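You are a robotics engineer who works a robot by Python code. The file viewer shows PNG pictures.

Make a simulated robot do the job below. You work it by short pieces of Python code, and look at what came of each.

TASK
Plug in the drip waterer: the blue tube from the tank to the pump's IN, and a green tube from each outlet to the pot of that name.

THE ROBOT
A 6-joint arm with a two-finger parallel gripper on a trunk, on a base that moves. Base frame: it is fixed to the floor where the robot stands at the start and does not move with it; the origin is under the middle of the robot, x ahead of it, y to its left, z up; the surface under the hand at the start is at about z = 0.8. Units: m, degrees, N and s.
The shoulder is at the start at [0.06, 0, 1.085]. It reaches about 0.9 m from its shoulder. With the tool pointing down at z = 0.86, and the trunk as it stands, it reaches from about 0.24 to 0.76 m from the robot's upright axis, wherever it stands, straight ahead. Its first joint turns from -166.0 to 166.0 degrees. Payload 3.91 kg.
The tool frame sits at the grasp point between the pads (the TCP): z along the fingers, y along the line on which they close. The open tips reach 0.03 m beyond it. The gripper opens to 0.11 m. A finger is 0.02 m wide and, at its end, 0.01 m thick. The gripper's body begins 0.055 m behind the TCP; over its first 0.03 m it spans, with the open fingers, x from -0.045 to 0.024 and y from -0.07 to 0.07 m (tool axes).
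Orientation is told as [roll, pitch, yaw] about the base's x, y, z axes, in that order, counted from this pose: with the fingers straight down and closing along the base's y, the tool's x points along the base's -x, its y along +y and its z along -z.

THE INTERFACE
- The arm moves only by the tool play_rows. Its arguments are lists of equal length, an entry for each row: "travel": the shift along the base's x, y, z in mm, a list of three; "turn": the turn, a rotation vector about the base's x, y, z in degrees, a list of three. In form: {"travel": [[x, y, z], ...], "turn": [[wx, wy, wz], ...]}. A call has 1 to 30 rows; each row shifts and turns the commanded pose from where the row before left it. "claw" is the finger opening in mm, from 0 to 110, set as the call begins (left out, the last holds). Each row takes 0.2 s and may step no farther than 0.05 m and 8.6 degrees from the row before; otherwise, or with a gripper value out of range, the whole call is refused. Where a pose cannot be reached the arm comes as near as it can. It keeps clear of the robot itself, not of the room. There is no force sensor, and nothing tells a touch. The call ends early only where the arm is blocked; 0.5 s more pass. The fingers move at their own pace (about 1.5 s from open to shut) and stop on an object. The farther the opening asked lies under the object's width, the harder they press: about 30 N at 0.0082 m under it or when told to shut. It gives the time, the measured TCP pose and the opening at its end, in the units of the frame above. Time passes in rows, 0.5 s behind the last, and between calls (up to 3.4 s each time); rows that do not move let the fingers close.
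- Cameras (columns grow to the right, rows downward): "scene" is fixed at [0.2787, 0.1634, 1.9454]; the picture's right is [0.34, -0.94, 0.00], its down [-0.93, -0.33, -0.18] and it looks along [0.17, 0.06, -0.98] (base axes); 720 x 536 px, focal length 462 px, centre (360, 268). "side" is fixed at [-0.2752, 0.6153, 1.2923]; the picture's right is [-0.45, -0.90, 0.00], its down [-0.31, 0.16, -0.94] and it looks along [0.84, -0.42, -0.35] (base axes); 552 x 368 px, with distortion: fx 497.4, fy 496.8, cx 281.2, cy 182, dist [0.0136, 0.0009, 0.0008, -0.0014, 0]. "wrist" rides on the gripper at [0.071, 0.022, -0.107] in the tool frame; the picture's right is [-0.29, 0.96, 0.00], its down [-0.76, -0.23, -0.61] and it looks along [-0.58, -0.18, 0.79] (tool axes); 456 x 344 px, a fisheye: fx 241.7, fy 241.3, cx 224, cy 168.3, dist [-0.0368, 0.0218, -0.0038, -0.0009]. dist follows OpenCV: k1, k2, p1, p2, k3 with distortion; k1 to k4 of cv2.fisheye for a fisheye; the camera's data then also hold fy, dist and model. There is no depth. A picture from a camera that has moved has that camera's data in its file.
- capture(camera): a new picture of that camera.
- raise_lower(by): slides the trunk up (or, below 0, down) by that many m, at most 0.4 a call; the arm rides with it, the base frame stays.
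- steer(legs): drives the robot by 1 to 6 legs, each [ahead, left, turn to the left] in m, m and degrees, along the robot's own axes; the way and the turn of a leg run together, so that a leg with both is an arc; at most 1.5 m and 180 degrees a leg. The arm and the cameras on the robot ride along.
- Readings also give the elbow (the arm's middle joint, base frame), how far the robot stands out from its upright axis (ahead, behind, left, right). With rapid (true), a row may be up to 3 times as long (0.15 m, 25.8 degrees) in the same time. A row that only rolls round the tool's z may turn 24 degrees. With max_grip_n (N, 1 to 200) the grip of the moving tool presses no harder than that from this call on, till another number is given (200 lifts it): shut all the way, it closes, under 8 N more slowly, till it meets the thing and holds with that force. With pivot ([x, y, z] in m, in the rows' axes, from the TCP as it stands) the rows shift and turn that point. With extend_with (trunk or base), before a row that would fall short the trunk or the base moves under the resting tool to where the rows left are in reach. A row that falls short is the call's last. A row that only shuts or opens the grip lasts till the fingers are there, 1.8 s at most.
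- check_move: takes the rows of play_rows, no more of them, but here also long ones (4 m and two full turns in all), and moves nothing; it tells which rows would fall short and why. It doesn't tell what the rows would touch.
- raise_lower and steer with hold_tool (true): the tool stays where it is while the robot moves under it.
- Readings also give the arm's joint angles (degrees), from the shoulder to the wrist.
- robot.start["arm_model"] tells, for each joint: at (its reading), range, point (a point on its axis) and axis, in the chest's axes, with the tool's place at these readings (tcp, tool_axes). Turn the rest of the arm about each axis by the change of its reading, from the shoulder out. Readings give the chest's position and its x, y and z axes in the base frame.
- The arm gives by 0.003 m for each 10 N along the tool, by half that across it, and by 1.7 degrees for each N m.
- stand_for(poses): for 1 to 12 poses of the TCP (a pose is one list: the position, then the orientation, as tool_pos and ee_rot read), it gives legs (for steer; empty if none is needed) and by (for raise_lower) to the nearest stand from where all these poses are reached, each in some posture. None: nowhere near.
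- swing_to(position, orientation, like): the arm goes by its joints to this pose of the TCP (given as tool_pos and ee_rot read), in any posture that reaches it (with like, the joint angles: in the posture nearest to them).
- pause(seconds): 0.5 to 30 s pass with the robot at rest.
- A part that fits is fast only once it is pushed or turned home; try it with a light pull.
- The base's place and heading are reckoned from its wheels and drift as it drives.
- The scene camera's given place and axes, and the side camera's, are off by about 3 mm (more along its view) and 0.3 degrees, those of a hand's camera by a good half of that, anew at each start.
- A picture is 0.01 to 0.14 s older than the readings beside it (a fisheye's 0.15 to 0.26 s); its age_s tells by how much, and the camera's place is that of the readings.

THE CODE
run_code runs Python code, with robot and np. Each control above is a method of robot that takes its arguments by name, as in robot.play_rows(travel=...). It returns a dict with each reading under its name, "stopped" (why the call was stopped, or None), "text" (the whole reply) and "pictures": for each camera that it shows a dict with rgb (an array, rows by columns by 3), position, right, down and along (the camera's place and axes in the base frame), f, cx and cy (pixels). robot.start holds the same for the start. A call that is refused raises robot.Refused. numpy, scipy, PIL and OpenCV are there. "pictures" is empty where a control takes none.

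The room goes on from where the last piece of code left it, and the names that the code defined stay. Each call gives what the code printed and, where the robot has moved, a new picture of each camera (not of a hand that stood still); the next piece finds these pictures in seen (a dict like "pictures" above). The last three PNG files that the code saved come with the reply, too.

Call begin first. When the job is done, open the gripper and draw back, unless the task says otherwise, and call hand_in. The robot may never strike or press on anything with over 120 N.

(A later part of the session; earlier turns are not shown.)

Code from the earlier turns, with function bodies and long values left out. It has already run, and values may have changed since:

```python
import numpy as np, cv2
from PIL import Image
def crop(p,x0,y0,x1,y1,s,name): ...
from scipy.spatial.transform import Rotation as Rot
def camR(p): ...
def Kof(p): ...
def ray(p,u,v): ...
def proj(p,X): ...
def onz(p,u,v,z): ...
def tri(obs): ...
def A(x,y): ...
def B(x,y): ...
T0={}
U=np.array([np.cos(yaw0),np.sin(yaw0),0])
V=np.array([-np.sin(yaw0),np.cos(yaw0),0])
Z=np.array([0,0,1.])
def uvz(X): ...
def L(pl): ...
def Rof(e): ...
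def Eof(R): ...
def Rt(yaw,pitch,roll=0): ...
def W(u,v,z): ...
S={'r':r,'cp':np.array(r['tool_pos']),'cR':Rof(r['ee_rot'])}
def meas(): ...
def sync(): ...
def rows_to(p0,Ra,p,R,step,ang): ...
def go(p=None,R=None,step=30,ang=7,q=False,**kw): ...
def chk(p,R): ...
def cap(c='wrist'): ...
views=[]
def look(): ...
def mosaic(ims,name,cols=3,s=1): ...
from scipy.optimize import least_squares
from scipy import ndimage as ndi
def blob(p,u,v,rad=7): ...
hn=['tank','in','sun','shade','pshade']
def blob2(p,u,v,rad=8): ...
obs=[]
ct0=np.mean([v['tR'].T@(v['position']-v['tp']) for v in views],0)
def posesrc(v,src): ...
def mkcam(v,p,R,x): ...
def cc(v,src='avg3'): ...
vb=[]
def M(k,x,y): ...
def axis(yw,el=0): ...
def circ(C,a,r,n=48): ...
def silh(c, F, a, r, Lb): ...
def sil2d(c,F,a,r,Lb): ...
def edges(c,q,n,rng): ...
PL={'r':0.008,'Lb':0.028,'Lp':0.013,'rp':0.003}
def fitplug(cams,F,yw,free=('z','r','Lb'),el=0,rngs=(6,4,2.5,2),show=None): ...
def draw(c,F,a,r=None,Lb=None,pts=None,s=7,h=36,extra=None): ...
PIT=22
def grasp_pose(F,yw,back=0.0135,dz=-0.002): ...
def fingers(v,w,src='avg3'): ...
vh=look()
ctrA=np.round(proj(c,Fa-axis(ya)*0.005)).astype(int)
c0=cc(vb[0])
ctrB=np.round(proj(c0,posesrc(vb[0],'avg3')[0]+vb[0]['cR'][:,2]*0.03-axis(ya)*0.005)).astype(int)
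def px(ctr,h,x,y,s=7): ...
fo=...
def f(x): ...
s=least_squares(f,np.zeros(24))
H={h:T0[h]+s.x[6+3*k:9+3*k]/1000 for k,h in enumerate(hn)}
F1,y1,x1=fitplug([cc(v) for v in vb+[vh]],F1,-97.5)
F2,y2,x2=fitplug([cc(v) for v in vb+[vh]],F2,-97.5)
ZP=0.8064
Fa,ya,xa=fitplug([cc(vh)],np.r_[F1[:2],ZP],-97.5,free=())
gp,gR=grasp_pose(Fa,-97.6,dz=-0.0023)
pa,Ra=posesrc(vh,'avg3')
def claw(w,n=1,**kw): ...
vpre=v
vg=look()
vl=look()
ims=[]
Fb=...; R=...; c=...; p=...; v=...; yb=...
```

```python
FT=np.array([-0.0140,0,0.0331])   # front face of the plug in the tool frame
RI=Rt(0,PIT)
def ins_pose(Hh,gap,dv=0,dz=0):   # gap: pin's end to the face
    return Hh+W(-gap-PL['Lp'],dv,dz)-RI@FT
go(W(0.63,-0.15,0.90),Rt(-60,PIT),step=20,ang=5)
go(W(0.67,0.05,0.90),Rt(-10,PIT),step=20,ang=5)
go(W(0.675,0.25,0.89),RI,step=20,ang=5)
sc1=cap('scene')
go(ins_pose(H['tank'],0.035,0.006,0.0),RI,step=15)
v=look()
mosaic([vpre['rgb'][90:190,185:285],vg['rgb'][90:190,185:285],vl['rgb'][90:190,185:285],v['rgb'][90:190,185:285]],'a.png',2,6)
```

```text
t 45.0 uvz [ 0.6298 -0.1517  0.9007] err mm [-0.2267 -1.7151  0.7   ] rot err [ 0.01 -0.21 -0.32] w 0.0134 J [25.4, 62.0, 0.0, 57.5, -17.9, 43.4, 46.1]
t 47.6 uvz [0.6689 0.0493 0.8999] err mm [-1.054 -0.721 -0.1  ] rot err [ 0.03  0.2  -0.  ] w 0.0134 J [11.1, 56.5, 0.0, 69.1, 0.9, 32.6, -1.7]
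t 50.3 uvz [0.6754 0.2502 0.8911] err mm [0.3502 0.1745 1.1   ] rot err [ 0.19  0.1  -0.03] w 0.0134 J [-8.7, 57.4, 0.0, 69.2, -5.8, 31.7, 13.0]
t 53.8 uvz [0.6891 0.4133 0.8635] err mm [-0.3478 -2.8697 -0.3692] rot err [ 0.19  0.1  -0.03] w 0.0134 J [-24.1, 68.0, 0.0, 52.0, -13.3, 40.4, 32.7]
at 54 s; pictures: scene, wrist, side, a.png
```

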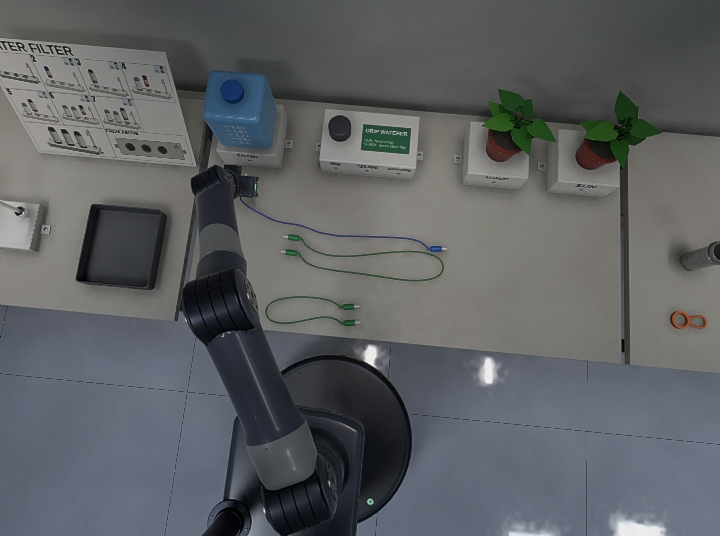

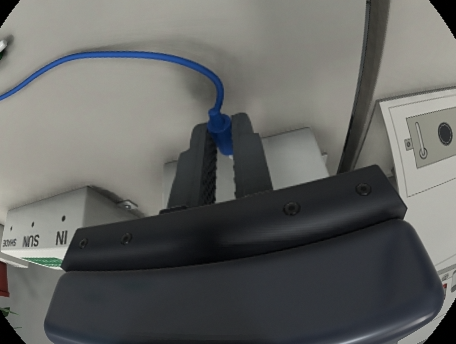

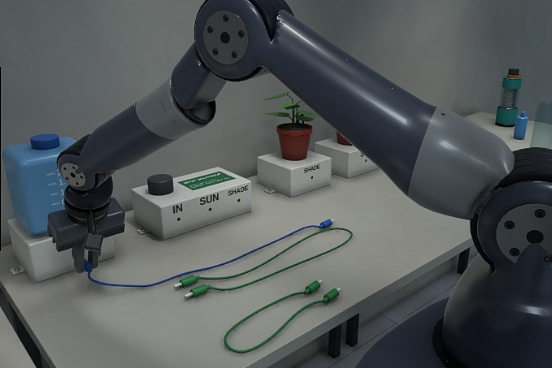

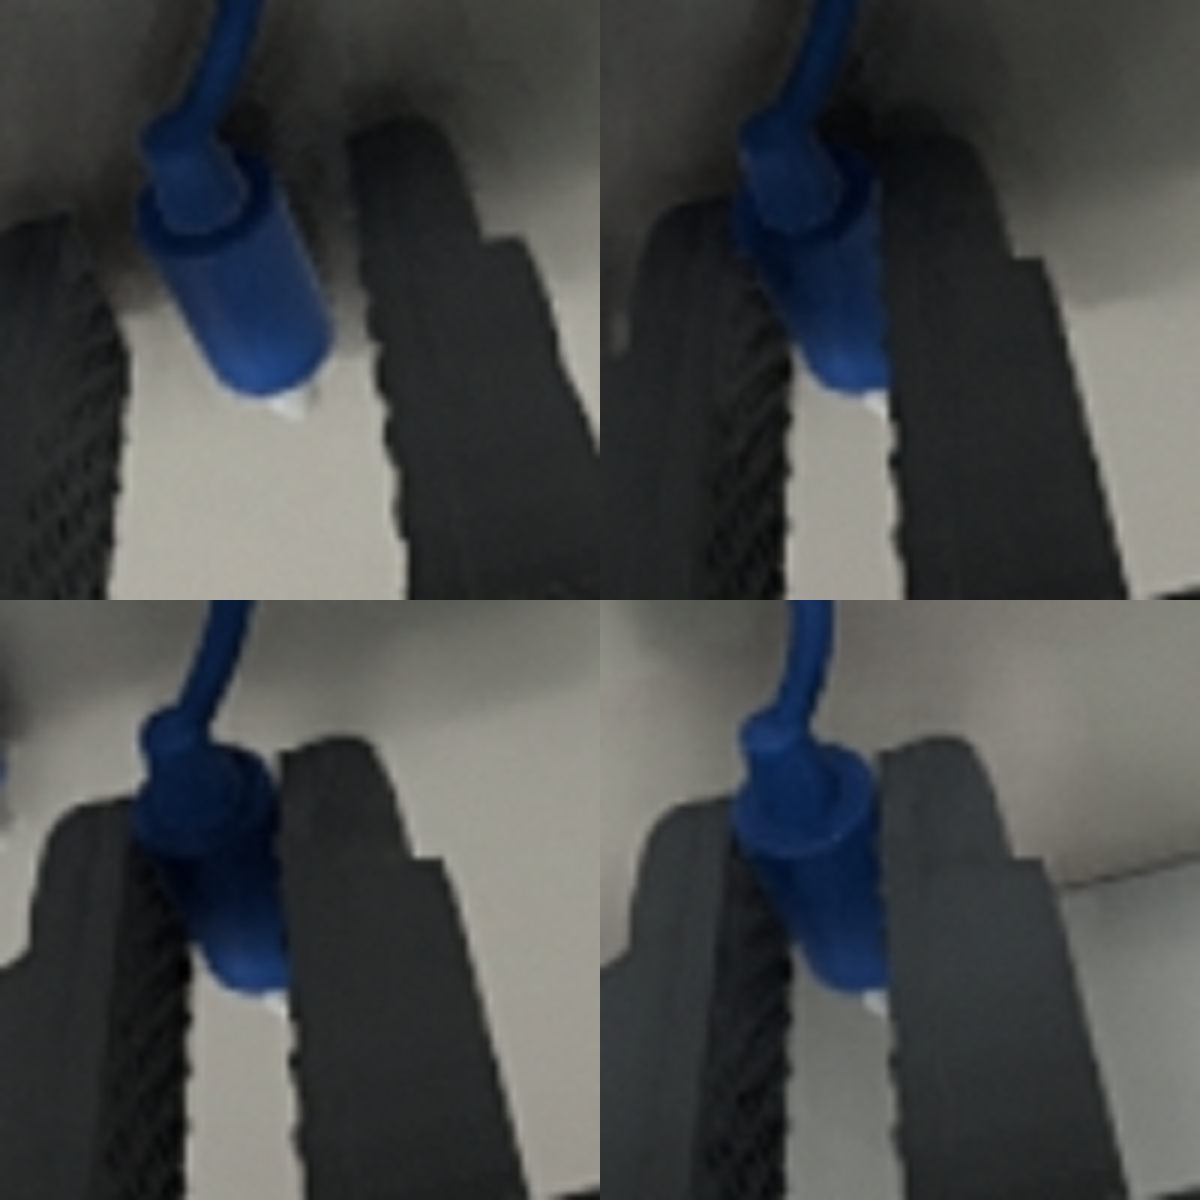

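```python
def rect(c,Hh,hw=0.09,z0=-0.05,z1=0.04,res=0.00025):
    vs=np.arange(hw,-hw,-res); zs=np.arange(z1,z0,-res); VV,ZZ=np.meshgrid(vs,zs)
    X=Hh+VV.reshape(-1,1)*V+ZZ.reshape(-1,1)*Z; q=proj(c,X).astype(np.float32)
    return cv2.remap(c['rgb'],q[:,0].reshape(VV.shape),q[:,1].reshape(VV.shape),cv2.INTER_CUBIC)
def onu(c,u,v,uu):
    o,d=ray(c,u,v); return o+d*(uu-o@U)/(d@U)
def status(v,Hh,pr=True):
    out={}
    for src in ('cmd','meas','cam','avg'):
        p,R=posesrc(v,src); tip=p+R@(FT+RI.T@U*PL['Lp']); out[src]=uvz(tip-Hh)*1000
    if pr: print('tip-hole mm',{k:np.round(x,1).tolist() for k,x in out.items()})
    return out
def holerel(v,Hh):
    c=cc(v,'avg'); q=proj(c,Hh); b=blob2(v,*q,rad=7)
    if b is None: print('no blob',q); return None
    X=onu(c,b[0],b[1],Hh@U); p,R=posesrc(v,'avg'); tip=p+R@(FT+RI.T@U*PL['Lp'])
    print('blob',np.round(b,1),'hole seen - H',np.round(uvz(X-Hh)*1000,2),'tip - seen hole',np.round(uvz(tip-X)*1000,2)); return X
Hh=H['tank']
go(ins_pose(Hh,0.010,0.011,0.0),RI,step=8)
v1=look(); status(v1,Hh); holerel(v1,Hh)
mosaic([rect(cc(v1,'avg'),Hh),rect(cc(views[7]),Hh)],'a.png',1,1.5)
crop(v1,150,90,350,210,6,'b.png')
```

```text
t 55.5 uvz [0.7152 0.4193 0.865 ] err mm [ 0.677  -1.8955  1.1308] rot err [ 0.19  0.1  -0.03] w 0.0134 J [-23.7, 72.0, 0.0, 43.3, -11.9, 45.0, 30.6]
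tip-hole mm {'cmd': [-10.0, 11.0, 0.0], 'meas': [-9.6, 9.2, 1.3], 'cam': [-9.8, 9.9, 0.4], 'avg': [-9.7, 9.6, 0.8]}
blob [225.  166.6  62.4  78.7] hole seen - H [-0.   -0.14  1.2 ] tip - seen hole [-9.67  9.72 -0.36]
at 56 s; pictures: scene, wrist, side, a.png, b.png
```

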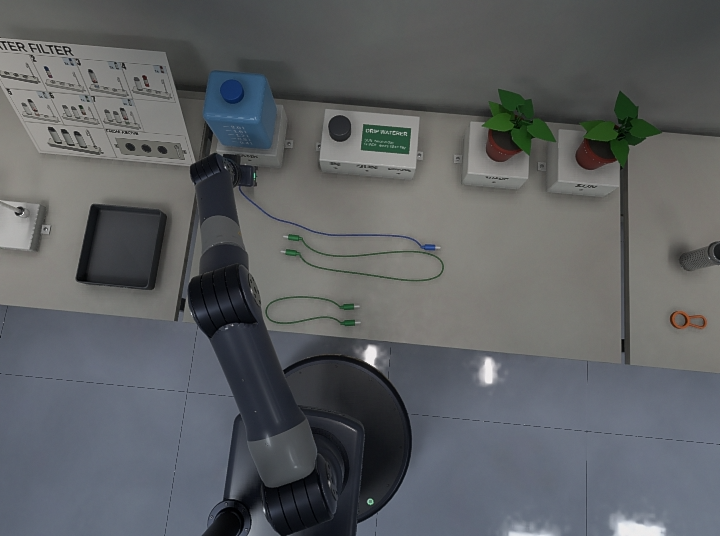

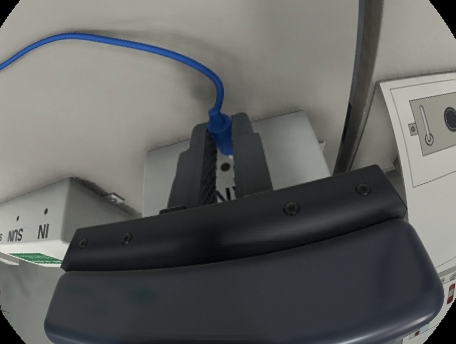

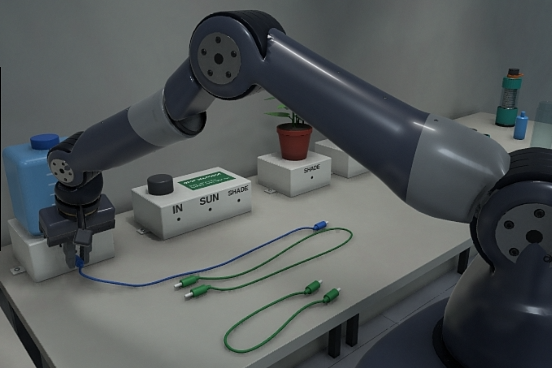

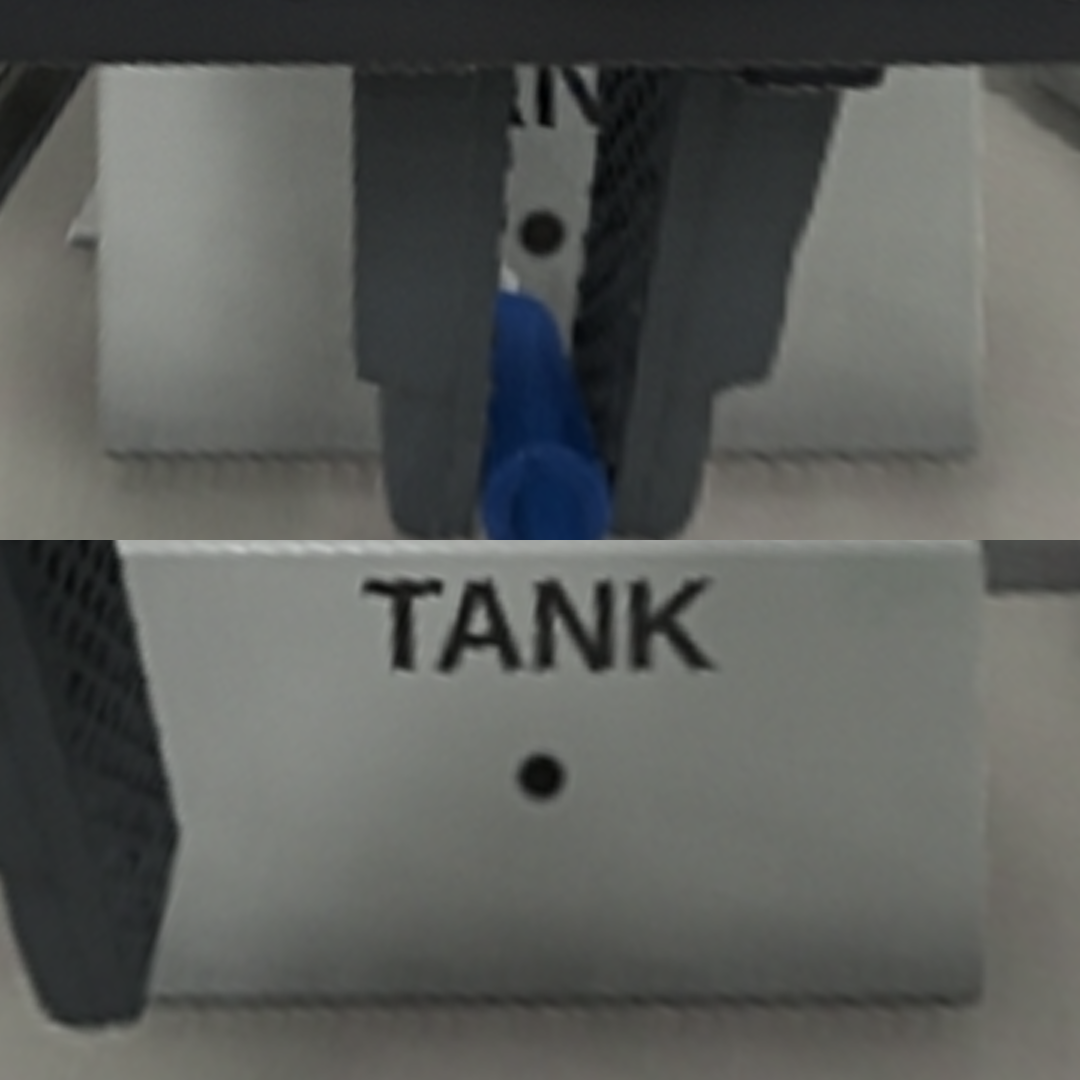

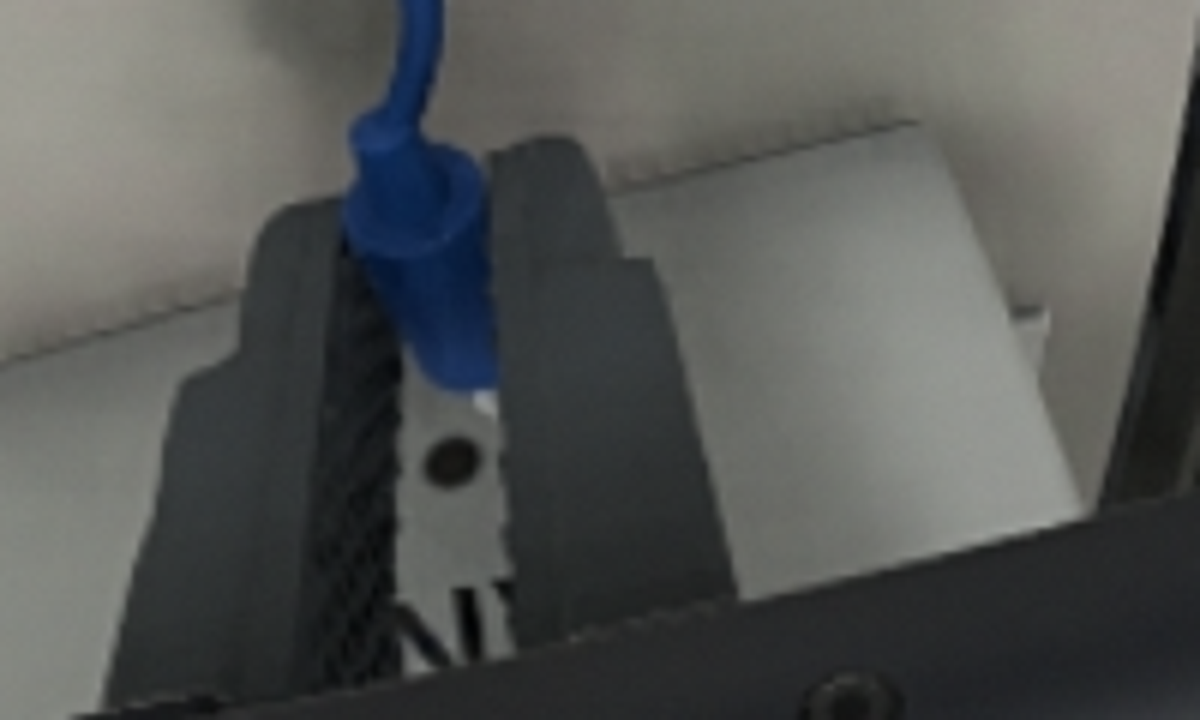

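```python
RES=0.00025
TEMPL={}
def mktempl(name,v,Hh):
    c=cc(v); b=blob2(v,*proj(c,Hh)); X=onu(c,b[0],b[1],Hh@U)
    TEMPL[name]=rect(c,X,0.04,-0.02,0.045).astype(np.float32).mean(2); return TEMPL[name]
GAP=np.array([(219,161),(227,161),(232,165),(233.5,195),(218,199)],np.float32)
def locate(v,name,Hh,show=None,pr=True,gap=None):
    c=cc(v,'avg'); im=rect(c,Hh,0.04,-0.02,0.045).astype(np.float32).mean(2)
    m=np.zeros(v['rgb'].shape,np.uint8); cv2.fillPoly(m,[np.round(GAP if gap is None else gap).astype(np.int32)],(255,255,255))
    cm=dict(c);cm['rgb']=m; mk=rect(cm,Hh,0.04,-0.02,0.045)[...,0]>200
    T=TEMPL[name]; ys,xs=np.nonzero(mk); a=im[ys,xs]; Bm=np.c_[np.ones(len(a)),xs-xs.mean(),ys-ys.mean()]; Q,_=np.linalg.qr(Bm)
    a=a-Q@(Q.T@a); a/=np.linalg.norm(a)
    def sc_(d):
        b=ndi.map_coordinates(T,[ys-d[1],xs-d[0]],order=1,mode='nearest'); b=b-Q@(Q.T@b); return a@b/(np.linalg.norm(b)+1e-9)
    g=[(sc_((dx,dy)),dx,dy) for dx in range(-16,17,2) for dy in range(-20,21,2)]; _,dx,dy=max(g)
    g=[(sc_((dx+i,dy+j)),dx+i,dy+j) for i in np.arange(-2,2.1,0.4) for j in np.arange(-2,2.1,0.4)]; s_,dx,dy=max(g)
    X=Hh-V*dx*RES-Z*dy*RES
    p,R=posesrc(v,'avg'); tip=p+R@(FT+RI.T@U*PL['Lp']); e=uvz(tip-X)*1000
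    if pr: print('ncc %.2f'%s_,'hole-H',np.round(uvz(X-Hh)*1000,2),'tip-hole',np.round(e,2))
    return e,s_
mktempl('tank',views[7],Hh)
locate(v1,'tank',Hh)
go(S['cp']+W(0.0067,-0.0097,0.0004),step=4)
v2=look(); status(v2,Hh); e,_=locate(v2,'tank',Hh)
crop(v2,150,90,350,210,6,'b.png')
```

```text
ncc 0.98 hole-H [-0.  -0.2  1.1] tip-hole [-9.67  9.78 -0.27]
t 57.0 uvz [0.7216 0.4096 0.8638] err mm [ 0.4469 -1.9253 -0.4692] rot err [ 0.19  0.1  -0.03] w 0.0134 J [-22.6, 72.4, 0.0, 42.5, -11.3, 45.1, 29.1]
tip-hole mm {'cmd': [-3.3, 1.3, 0.4], 'meas': [-2.9, -0.6, -0.0], 'cam': [-2.5, 0.3, 0.0], 'avg': [-2.7, -0.1, -0.0]}
ncc 0.95 hole-H [-0.   0.5  0.6] tip-hole [-2.7  -0.65 -0.61]
at 58 s; pictures: scene, wrist, side, b.png
```

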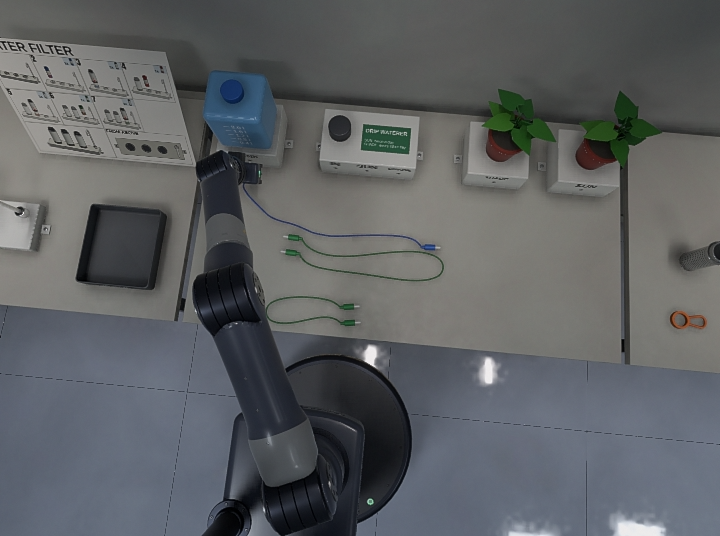

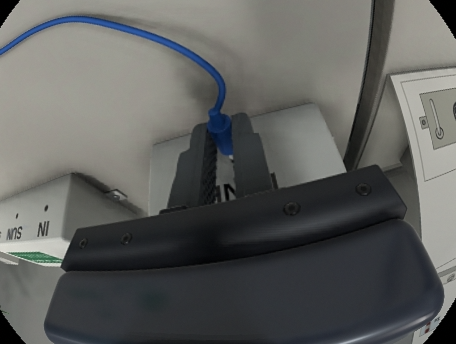

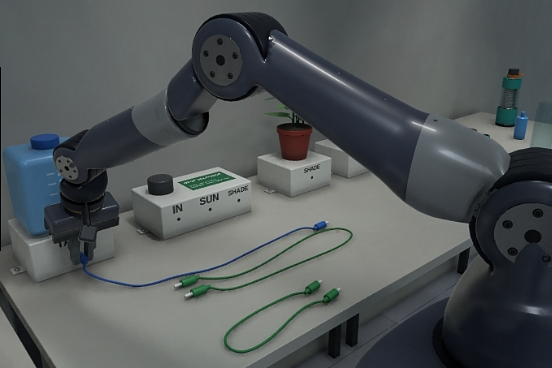

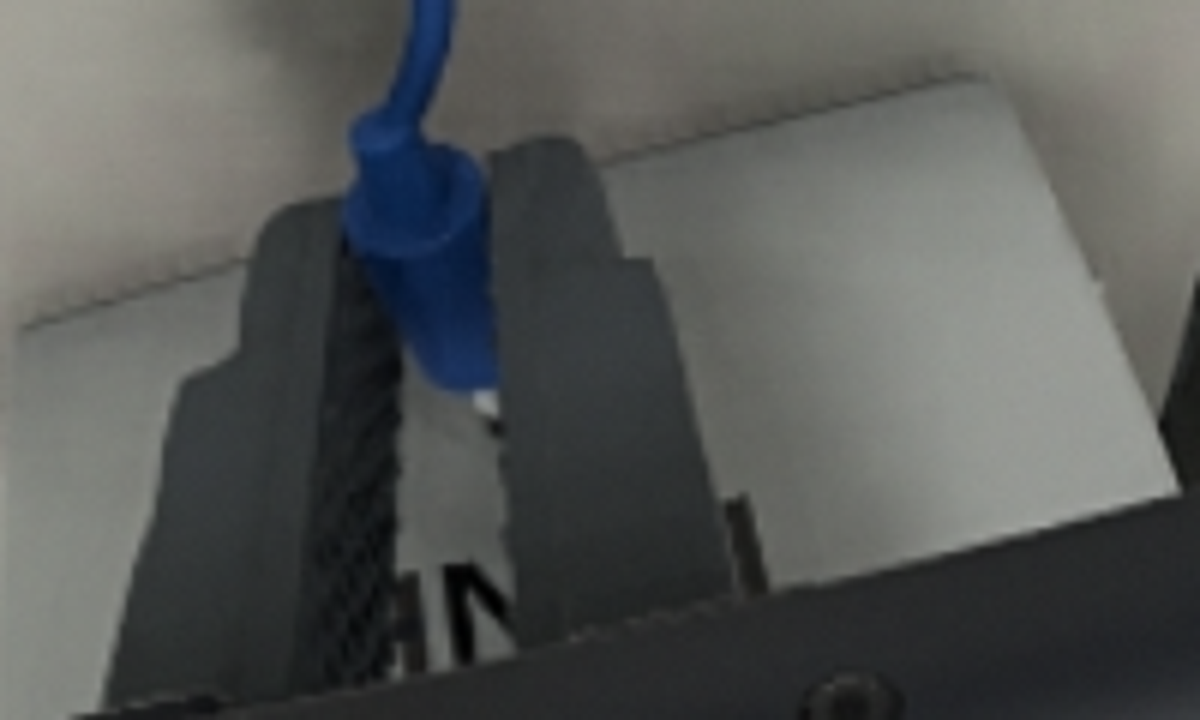

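```python
ims=[]
def stepin(du,dv=0,dz=0,name='tank',step=2):
    go(S['cp']+W(du,dv,dz)/1000,step=step,q=True)
    v=look(); o=status(v,Hh); e,_=locate(v,name,Hh); ims.append(v['rgb'][105:205,185:265]); S['v']=v
    print('   pitch err',np.round(uvz(Rot.from_matrix(posesrc(v,'avg')[1]@v['cR'].T).as_rotvec(degrees=True)),2))
    return o,e
stepin(1.5,0.6,0.4)
stepin(3)
o,e=stepin(3)
mosaic(ims,'a.png',3,6)
```

```text
tip-hole mm {'cmd': [-1.8, 1.9, 0.8], 'meas': [-1.5, 0.1, 1.3], 'cam': [-0.7, 0.2, 1.3], 'avg': [-1.1, 0.1, 1.3]}
ncc 0.96 hole-H [0.  0.  1.4] tip-hole [-1.09  0.13 -0.1 ]
   pitch err [0.21 0.08 0.01]
tip-hole mm {'cmd': [1.2, 1.9, 0.8], 'meas': [1.6, -0.1, 0.6], 'cam': [2.4, 1.1, 1.0], 'avg': [2.0, 0.5, 0.8]}
ncc 0.97 hole-H [-0.   0.7  1.2] tip-hole [ 1.99 -0.19 -0.44]
   pitch err [ 0.19 -0.    0.02]
tip-hole mm {'cmd': [4.2, 1.9, 0.8], 'meas': [3.3, 0.0, -0.3], 'cam': [4.3, -0.4, 1.4], 'avg': [3.8, -0.2, 0.6]}
ncc 0.97 hole-H [-0.  -0.3  0.9] tip-hole [ 3.84  0.1  -0.33]
   pitch err [0.17 0.33 0.09]
at 61 s; pictures: scene, wrist, side, a.png
```

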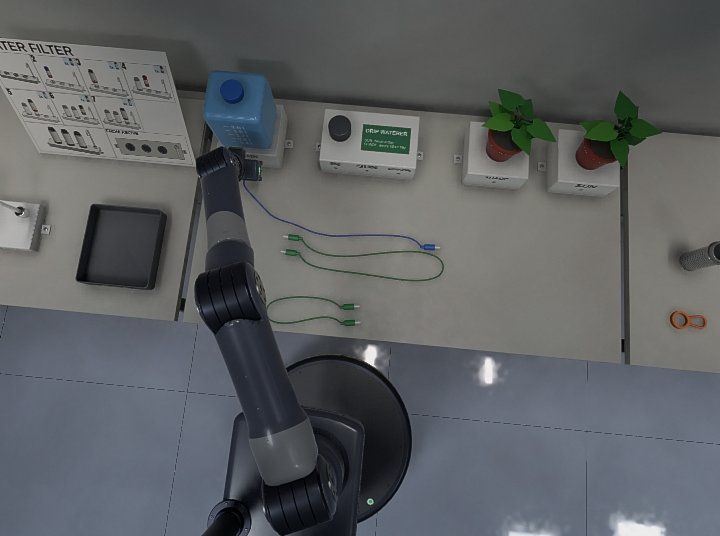

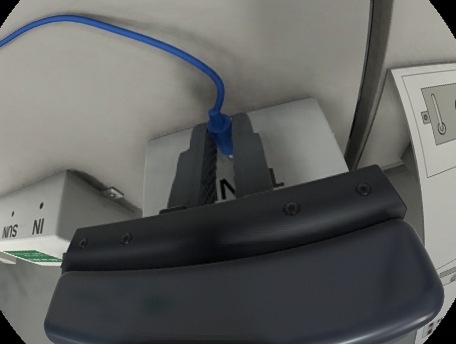

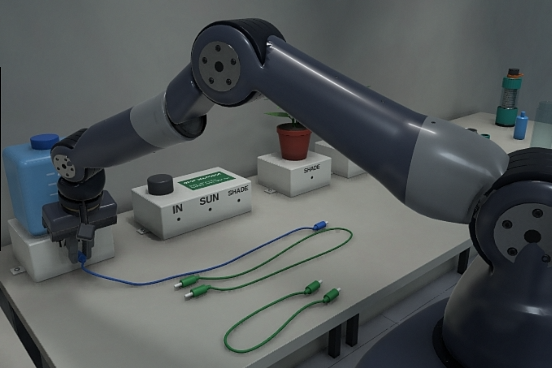

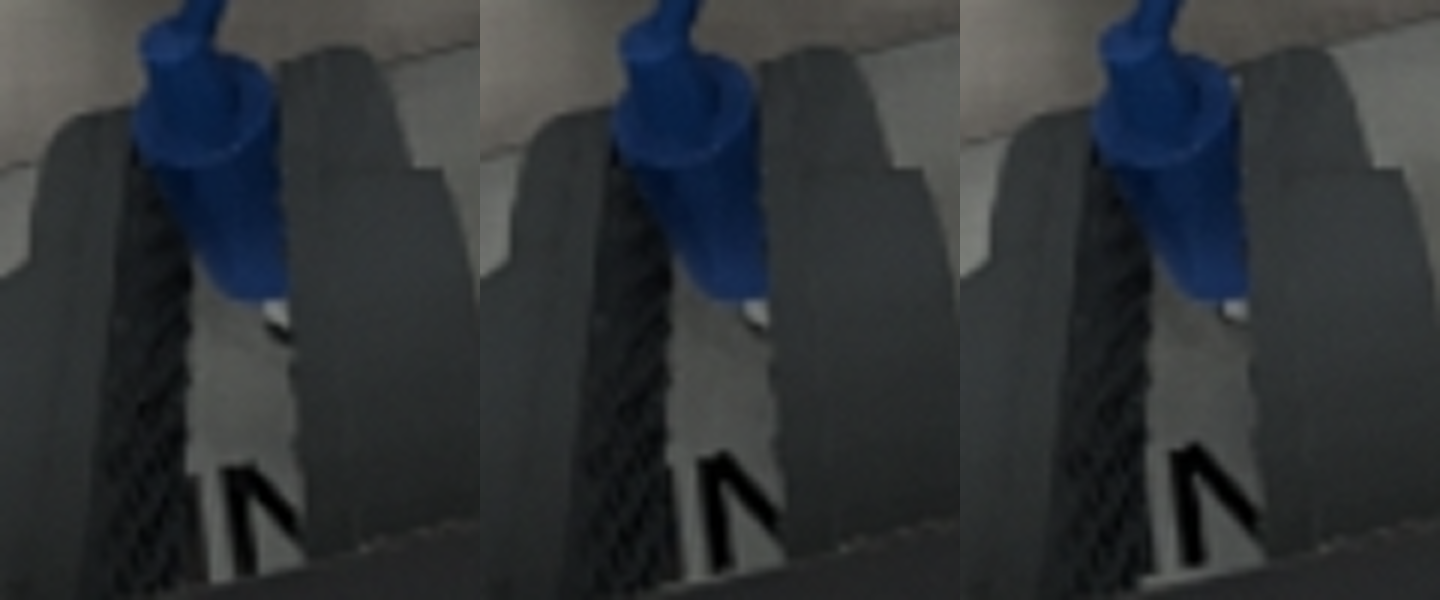

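```python
ims=[]
for k in range(4):
    o,e=stepin(3)
    if o['cmd'][0]-o['avg'][0]>3: break
mosaic(ims,'a.png',4,4.5)
```

```text
tip-hole mm {'cmd': [7.2, 1.9, 0.8], 'meas': [6.9, -0.7, 0.8], 'cam': [5.7, -0.5, 1.9], 'avg': [6.3, -0.6, 1.3]}
ncc 0.96 hole-H [-0.  -0.9  1.2] tip-hole [6.3  0.3  0.13]
   pitch err [0.21 0.4  0.06]
tip-hole mm {'cmd': [10.2, 1.9, 0.8], 'meas': [8.5, -1.1, 1.5], 'cam': [9.3, -0.3, 1.6], 'avg': [8.9, -0.7, 1.5]}
ncc 0.97 hole-H [ 0.  -0.7  1.9] tip-hole [ 8.9   0.03 -0.38]
   pitch err [ 0.11  0.41 -0.02]
tip-hole mm {'cmd': [13.2, 1.9, 0.8], 'meas': [9.9, -0.2, 0.4], 'cam': [11.5, 1.7, -0.5], 'avg': [10.7, 0.7, -0.1]}
ncc 0.97 hole-H [-0.   0.7  0.6] tip-hole [10.69  0.05 -0.66]
   pitch err [ 0.14  0.7  -0.06]
tip-hole mm {'cmd': [16.2, 1.9, 0.8], 'meas': [13.6, -1.1, 0.5], 'cam': [13.0, -0.7, 1.0], 'avg': [13.3, -0.9, 0.8]}
ncc 0.97 hole-H [-0. -1.  1.] tip-hole [13.32  0.11 -0.22]
   pitch err [ 0.08  0.6  -0.13]
at 65 s; pictures: scene, wrist, side, a.png
```

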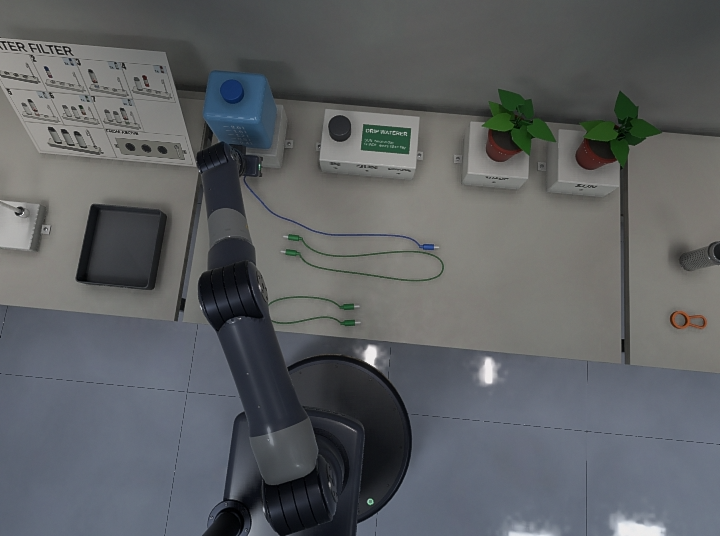

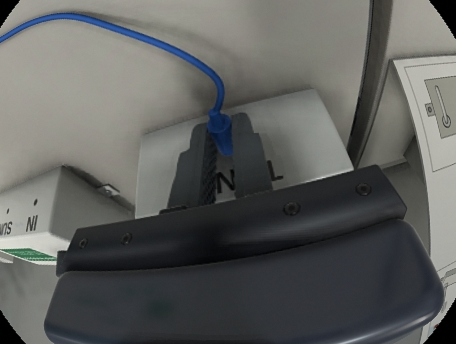

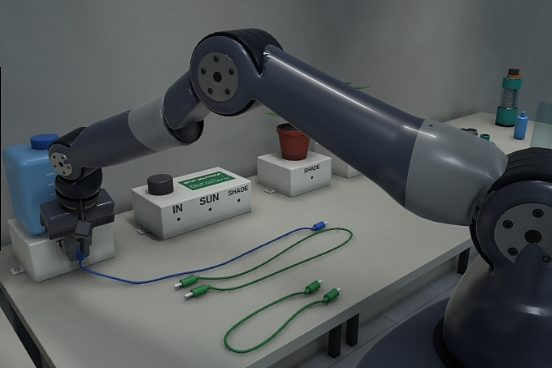

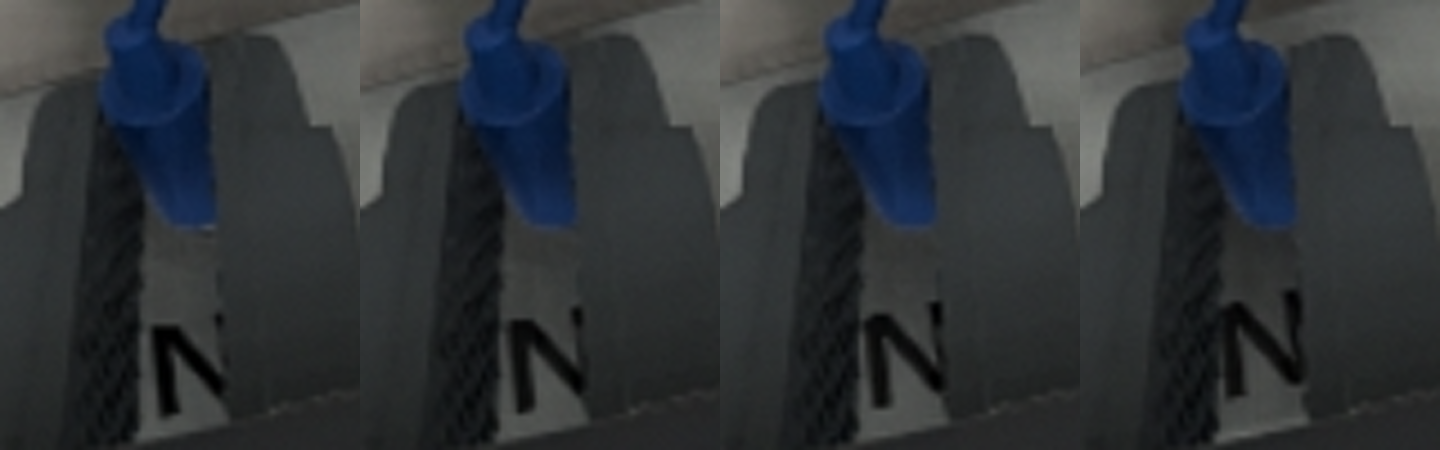

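```python
ims=[]
for k in range(2):
    o,e=stepin(2); print('   depth',round(e[0]+e[2]/0.73,2),'cmd',round(o['cmd'][0],1))
mosaic(ims,'a.png',2,6)
```

```text
tip-hole mm {'cmd': [18.2, 1.9, 0.8], 'meas': [14.3, 1.3, 0.6], 'cam': [15.1, 0.3, 0.4], 'avg': [14.7, 0.8, 0.5]}
ncc 0.97 hole-H [-0.   0.7  1. ] tip-hole [14.7   0.11 -0.53]
   pitch err [0.18 0.81 0.02]
   depth 13.98 cmd 18.2
tip-hole mm {'cmd': [20.2, 1.9, 0.8], 'meas': [14.4, 1.3, 0.5], 'cam': [14.7, 0.9, 1.7], 'avg': [14.5, 1.1, 1.1]}
ncc 0.97 hole-H [0.  1.  1.6] tip-hole [14.54  0.07 -0.51]
   pitch err [ 0.04  0.85 -0.18]
   depth 13.84 cmd 20.2
at 68 s; pictures: scene, wrist, side, a.png
```

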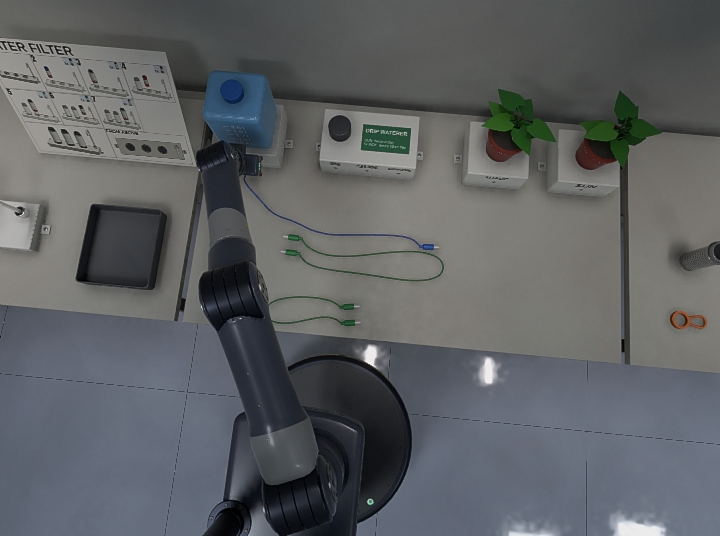

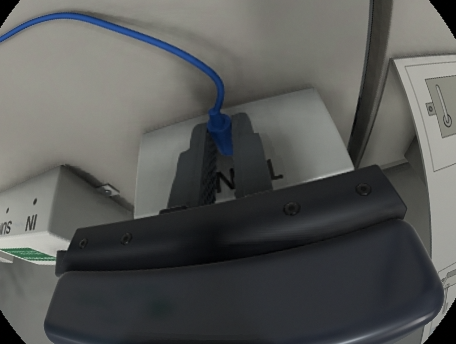

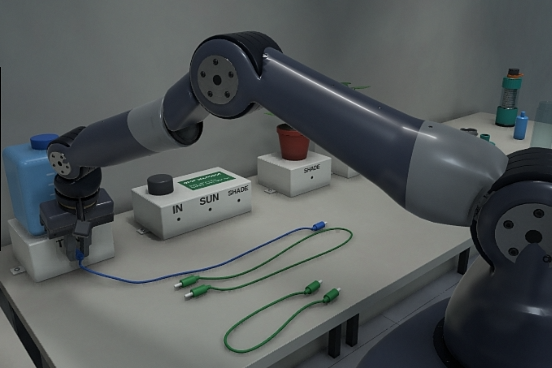

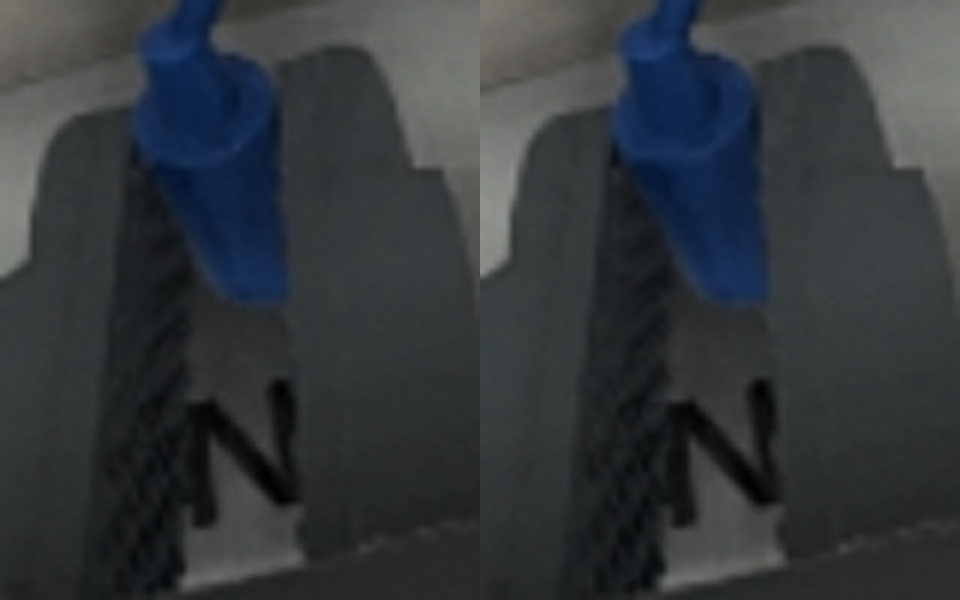

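```python
ims=[]
for du in (-5.5,-2.0):
    o,e=stepin(du); print('   depth',round(e[0]+e[2]/0.73,2),'cmd',round(o['cmd'][0],1))
mosaic(ims,'a.png',2,6)
```

```text
tip-hole mm {'cmd': [14.7, 1.9, 0.8], 'meas': [14.5, 1.2, 0.6], 'cam': [14.6, 0.2, 1.5], 'avg': [14.5, 0.7, 1.1]}
ncc 0.97 hole-H [-0.   0.6  1.4] tip-hole [14.54  0.06 -0.35]
   pitch err [ 0.15  0.19 -0.08]
   depth 14.06 cmd 14.7
tip-hole mm {'cmd': [12.7, 1.9, 0.8], 'meas': [14.4, 1.3, 0.7], 'cam': [15.6, -0.3, 1.3], 'avg': [15.0, 0.5, 1.0]}
ncc 0.97 hole-H [-0.   0.5  1.5] tip-hole [15.   -0.   -0.48]
   pitch err [ 0.09  0.   -0.18]
   depth 14.34 cmd 12.7
at 70 s; pictures: scene, wrist, side, a.png
```

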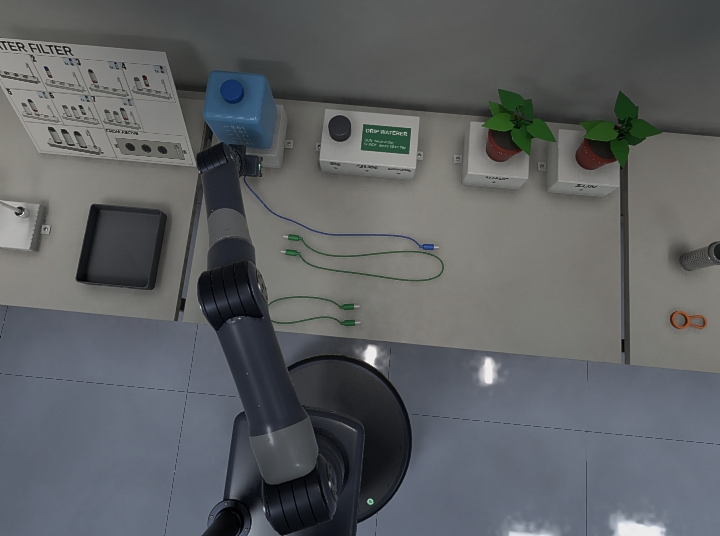

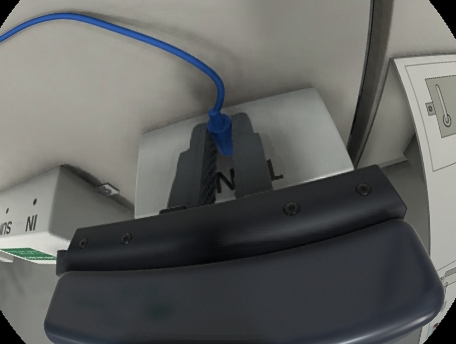

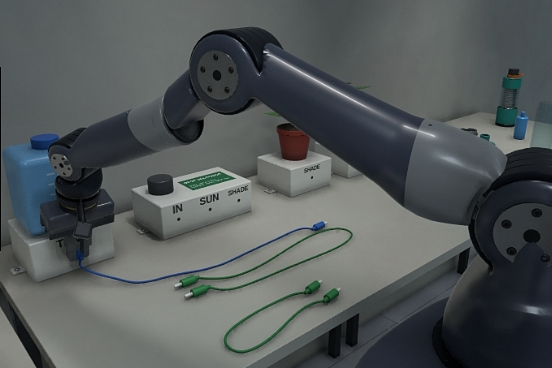

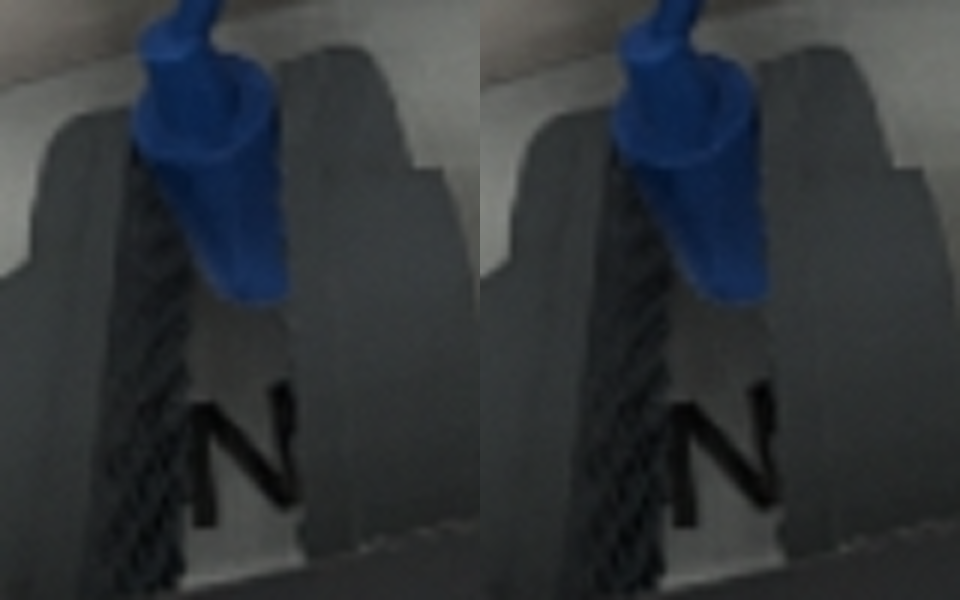

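```python
go(S['cp']+U*0.004,step=2,q=True); go(S['cp']-U*0.002,step=2,q=True)
claw(34)
S['r']=robot.pause(seconds=0.5)
va=look()
go(S['cp']-RI[:,2]*0.05,step=10)
vb_=look()
go(S['cp']+W(-0.04,-0.05,0.02),step=20)
vc=look()
mosaic([v['rgb'][60:200,160:340] for v in (va,vb_,vc)],'a.png',2,4)
```

```text
claw 0.0343 None
t 74.6 uvz [0.7216 0.4105 0.9111] err mm [ 1.1122 -1.5789  0.0716] rot err [ 0.09 -0.1  -0.06] w 0.0343 J [-22.7, 68.1, 0.0, 42.6, -10.9, 49.2, 28.4]
t 76.3 uvz [0.6806 0.36   0.9314] err mm [ 0.1497 -2.133   0.3716] rot err [ 0.09 -0.1  -0.06] w 0.0343 J [-19.6, 57.5, 0.0, 60.2, -10.7, 41.7, 26.3]
at 77 s; pictures: scene, wrist, side, a.png
```

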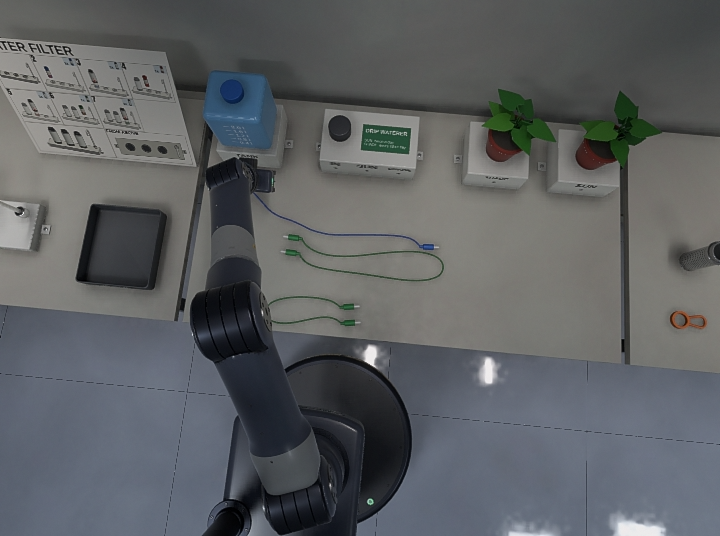

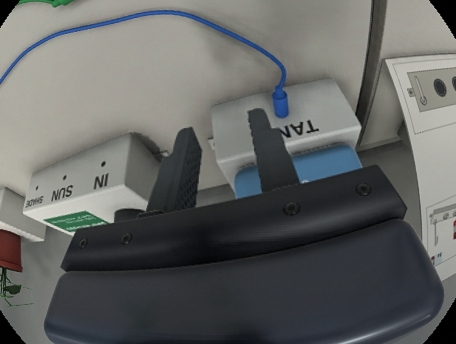

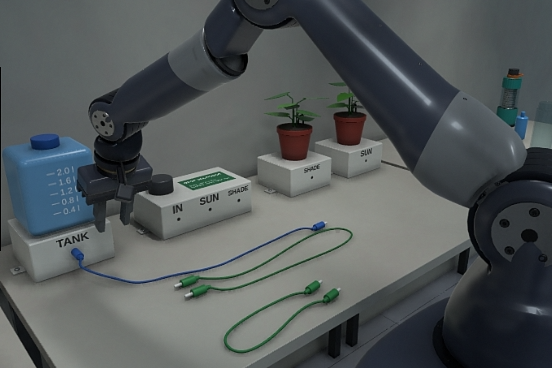

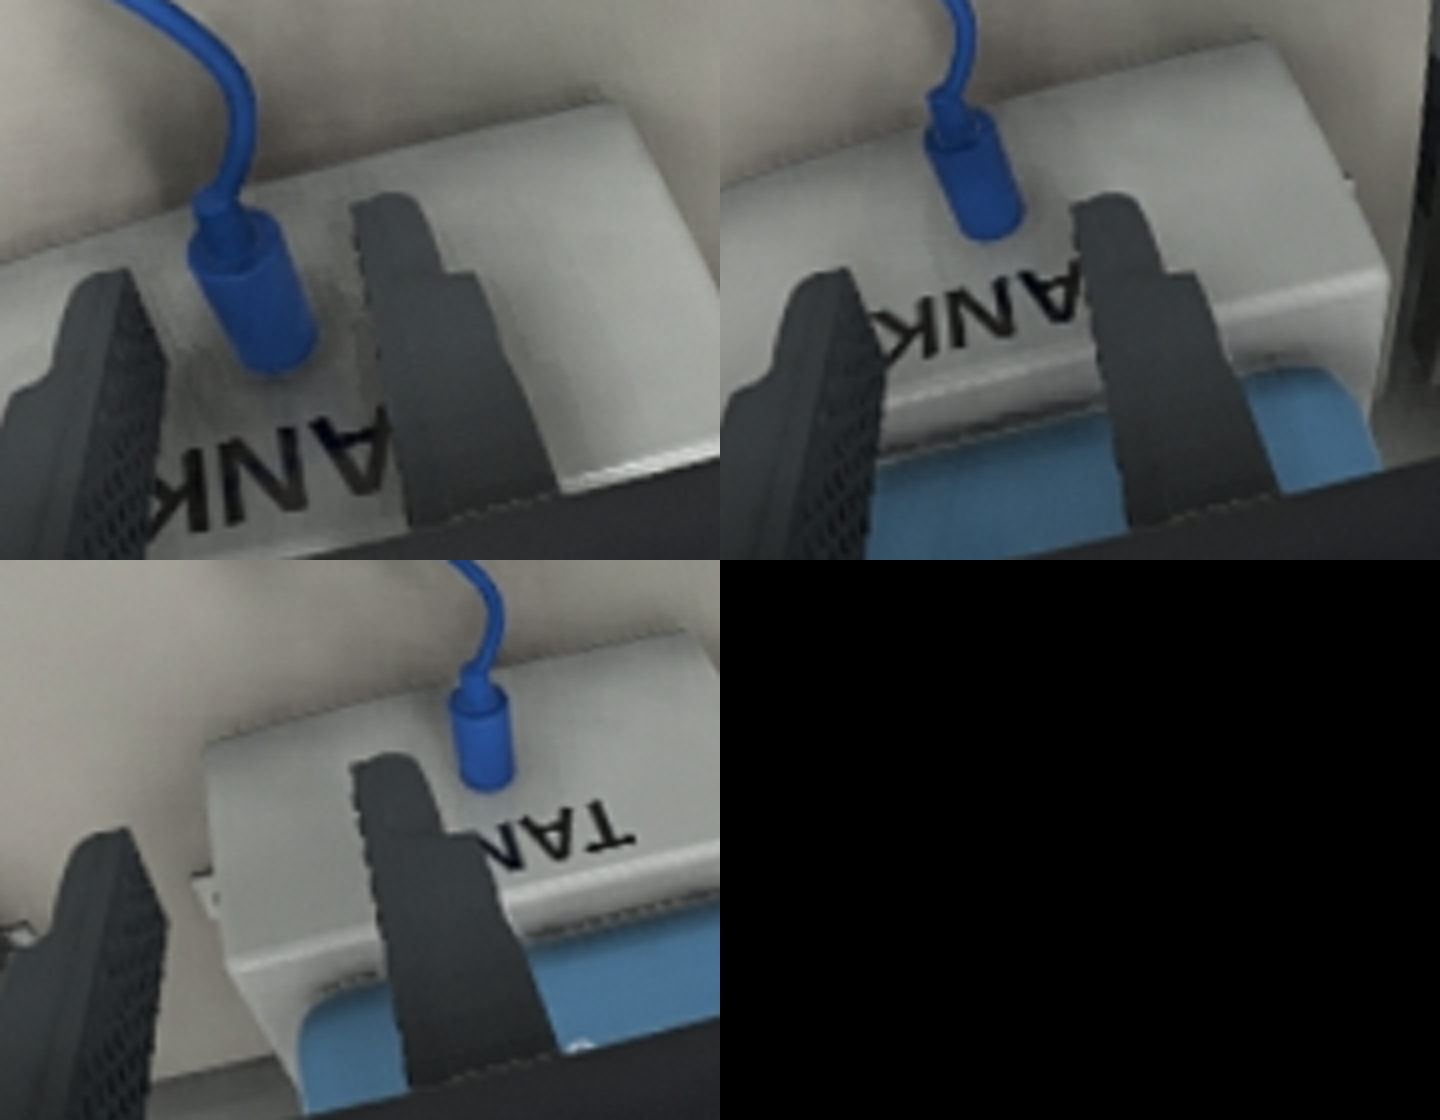

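```python
PL['Lp']=0.014
sc=cap('scene')
crop(sc,400,225,470,275,12,'a.png')
def sc_uv(px,py,cam=None): return onz(cam or sc,px,py,0.813)+W(0.0,-0.005,-0.0066)
c0=sc_uv(435,248); print(uvz(c0))
go(W(0.62,0.15,0.95),Rt(-45,PIT))
gp,gR=grasp_pose(c0+axis(-95)*0.0125,-95)
go(gp+Z*0.05,gR,claw=28)
v=look()
crop(v,150,40,330,190,6,'b.png')
```

```text
[ 0.584  -0.0802  0.8064]
t 79.2 uvz [0.6194 0.1467 0.9502] err mm [-0.6418 -3.3022  0.2   ] rot err [ 0.13 -0.27 -0.09] w 0.0343 J [-4.0, 46.7, 0.0, 77.8, -24.3, 43.0, 65.2]
t 81.3 uvz [ 0.5845 -0.0698  0.8829] err mm [-0.6359 -1.7344  0.6845] rot err [-0.08  0.29 -0.11] w 0.0283 J [16.7, 59.8, 0.0, 66.1, -27.5, 53.0, 94.8]
at 82 s; pictures: scene, wrist, side, a.png, b.png
```

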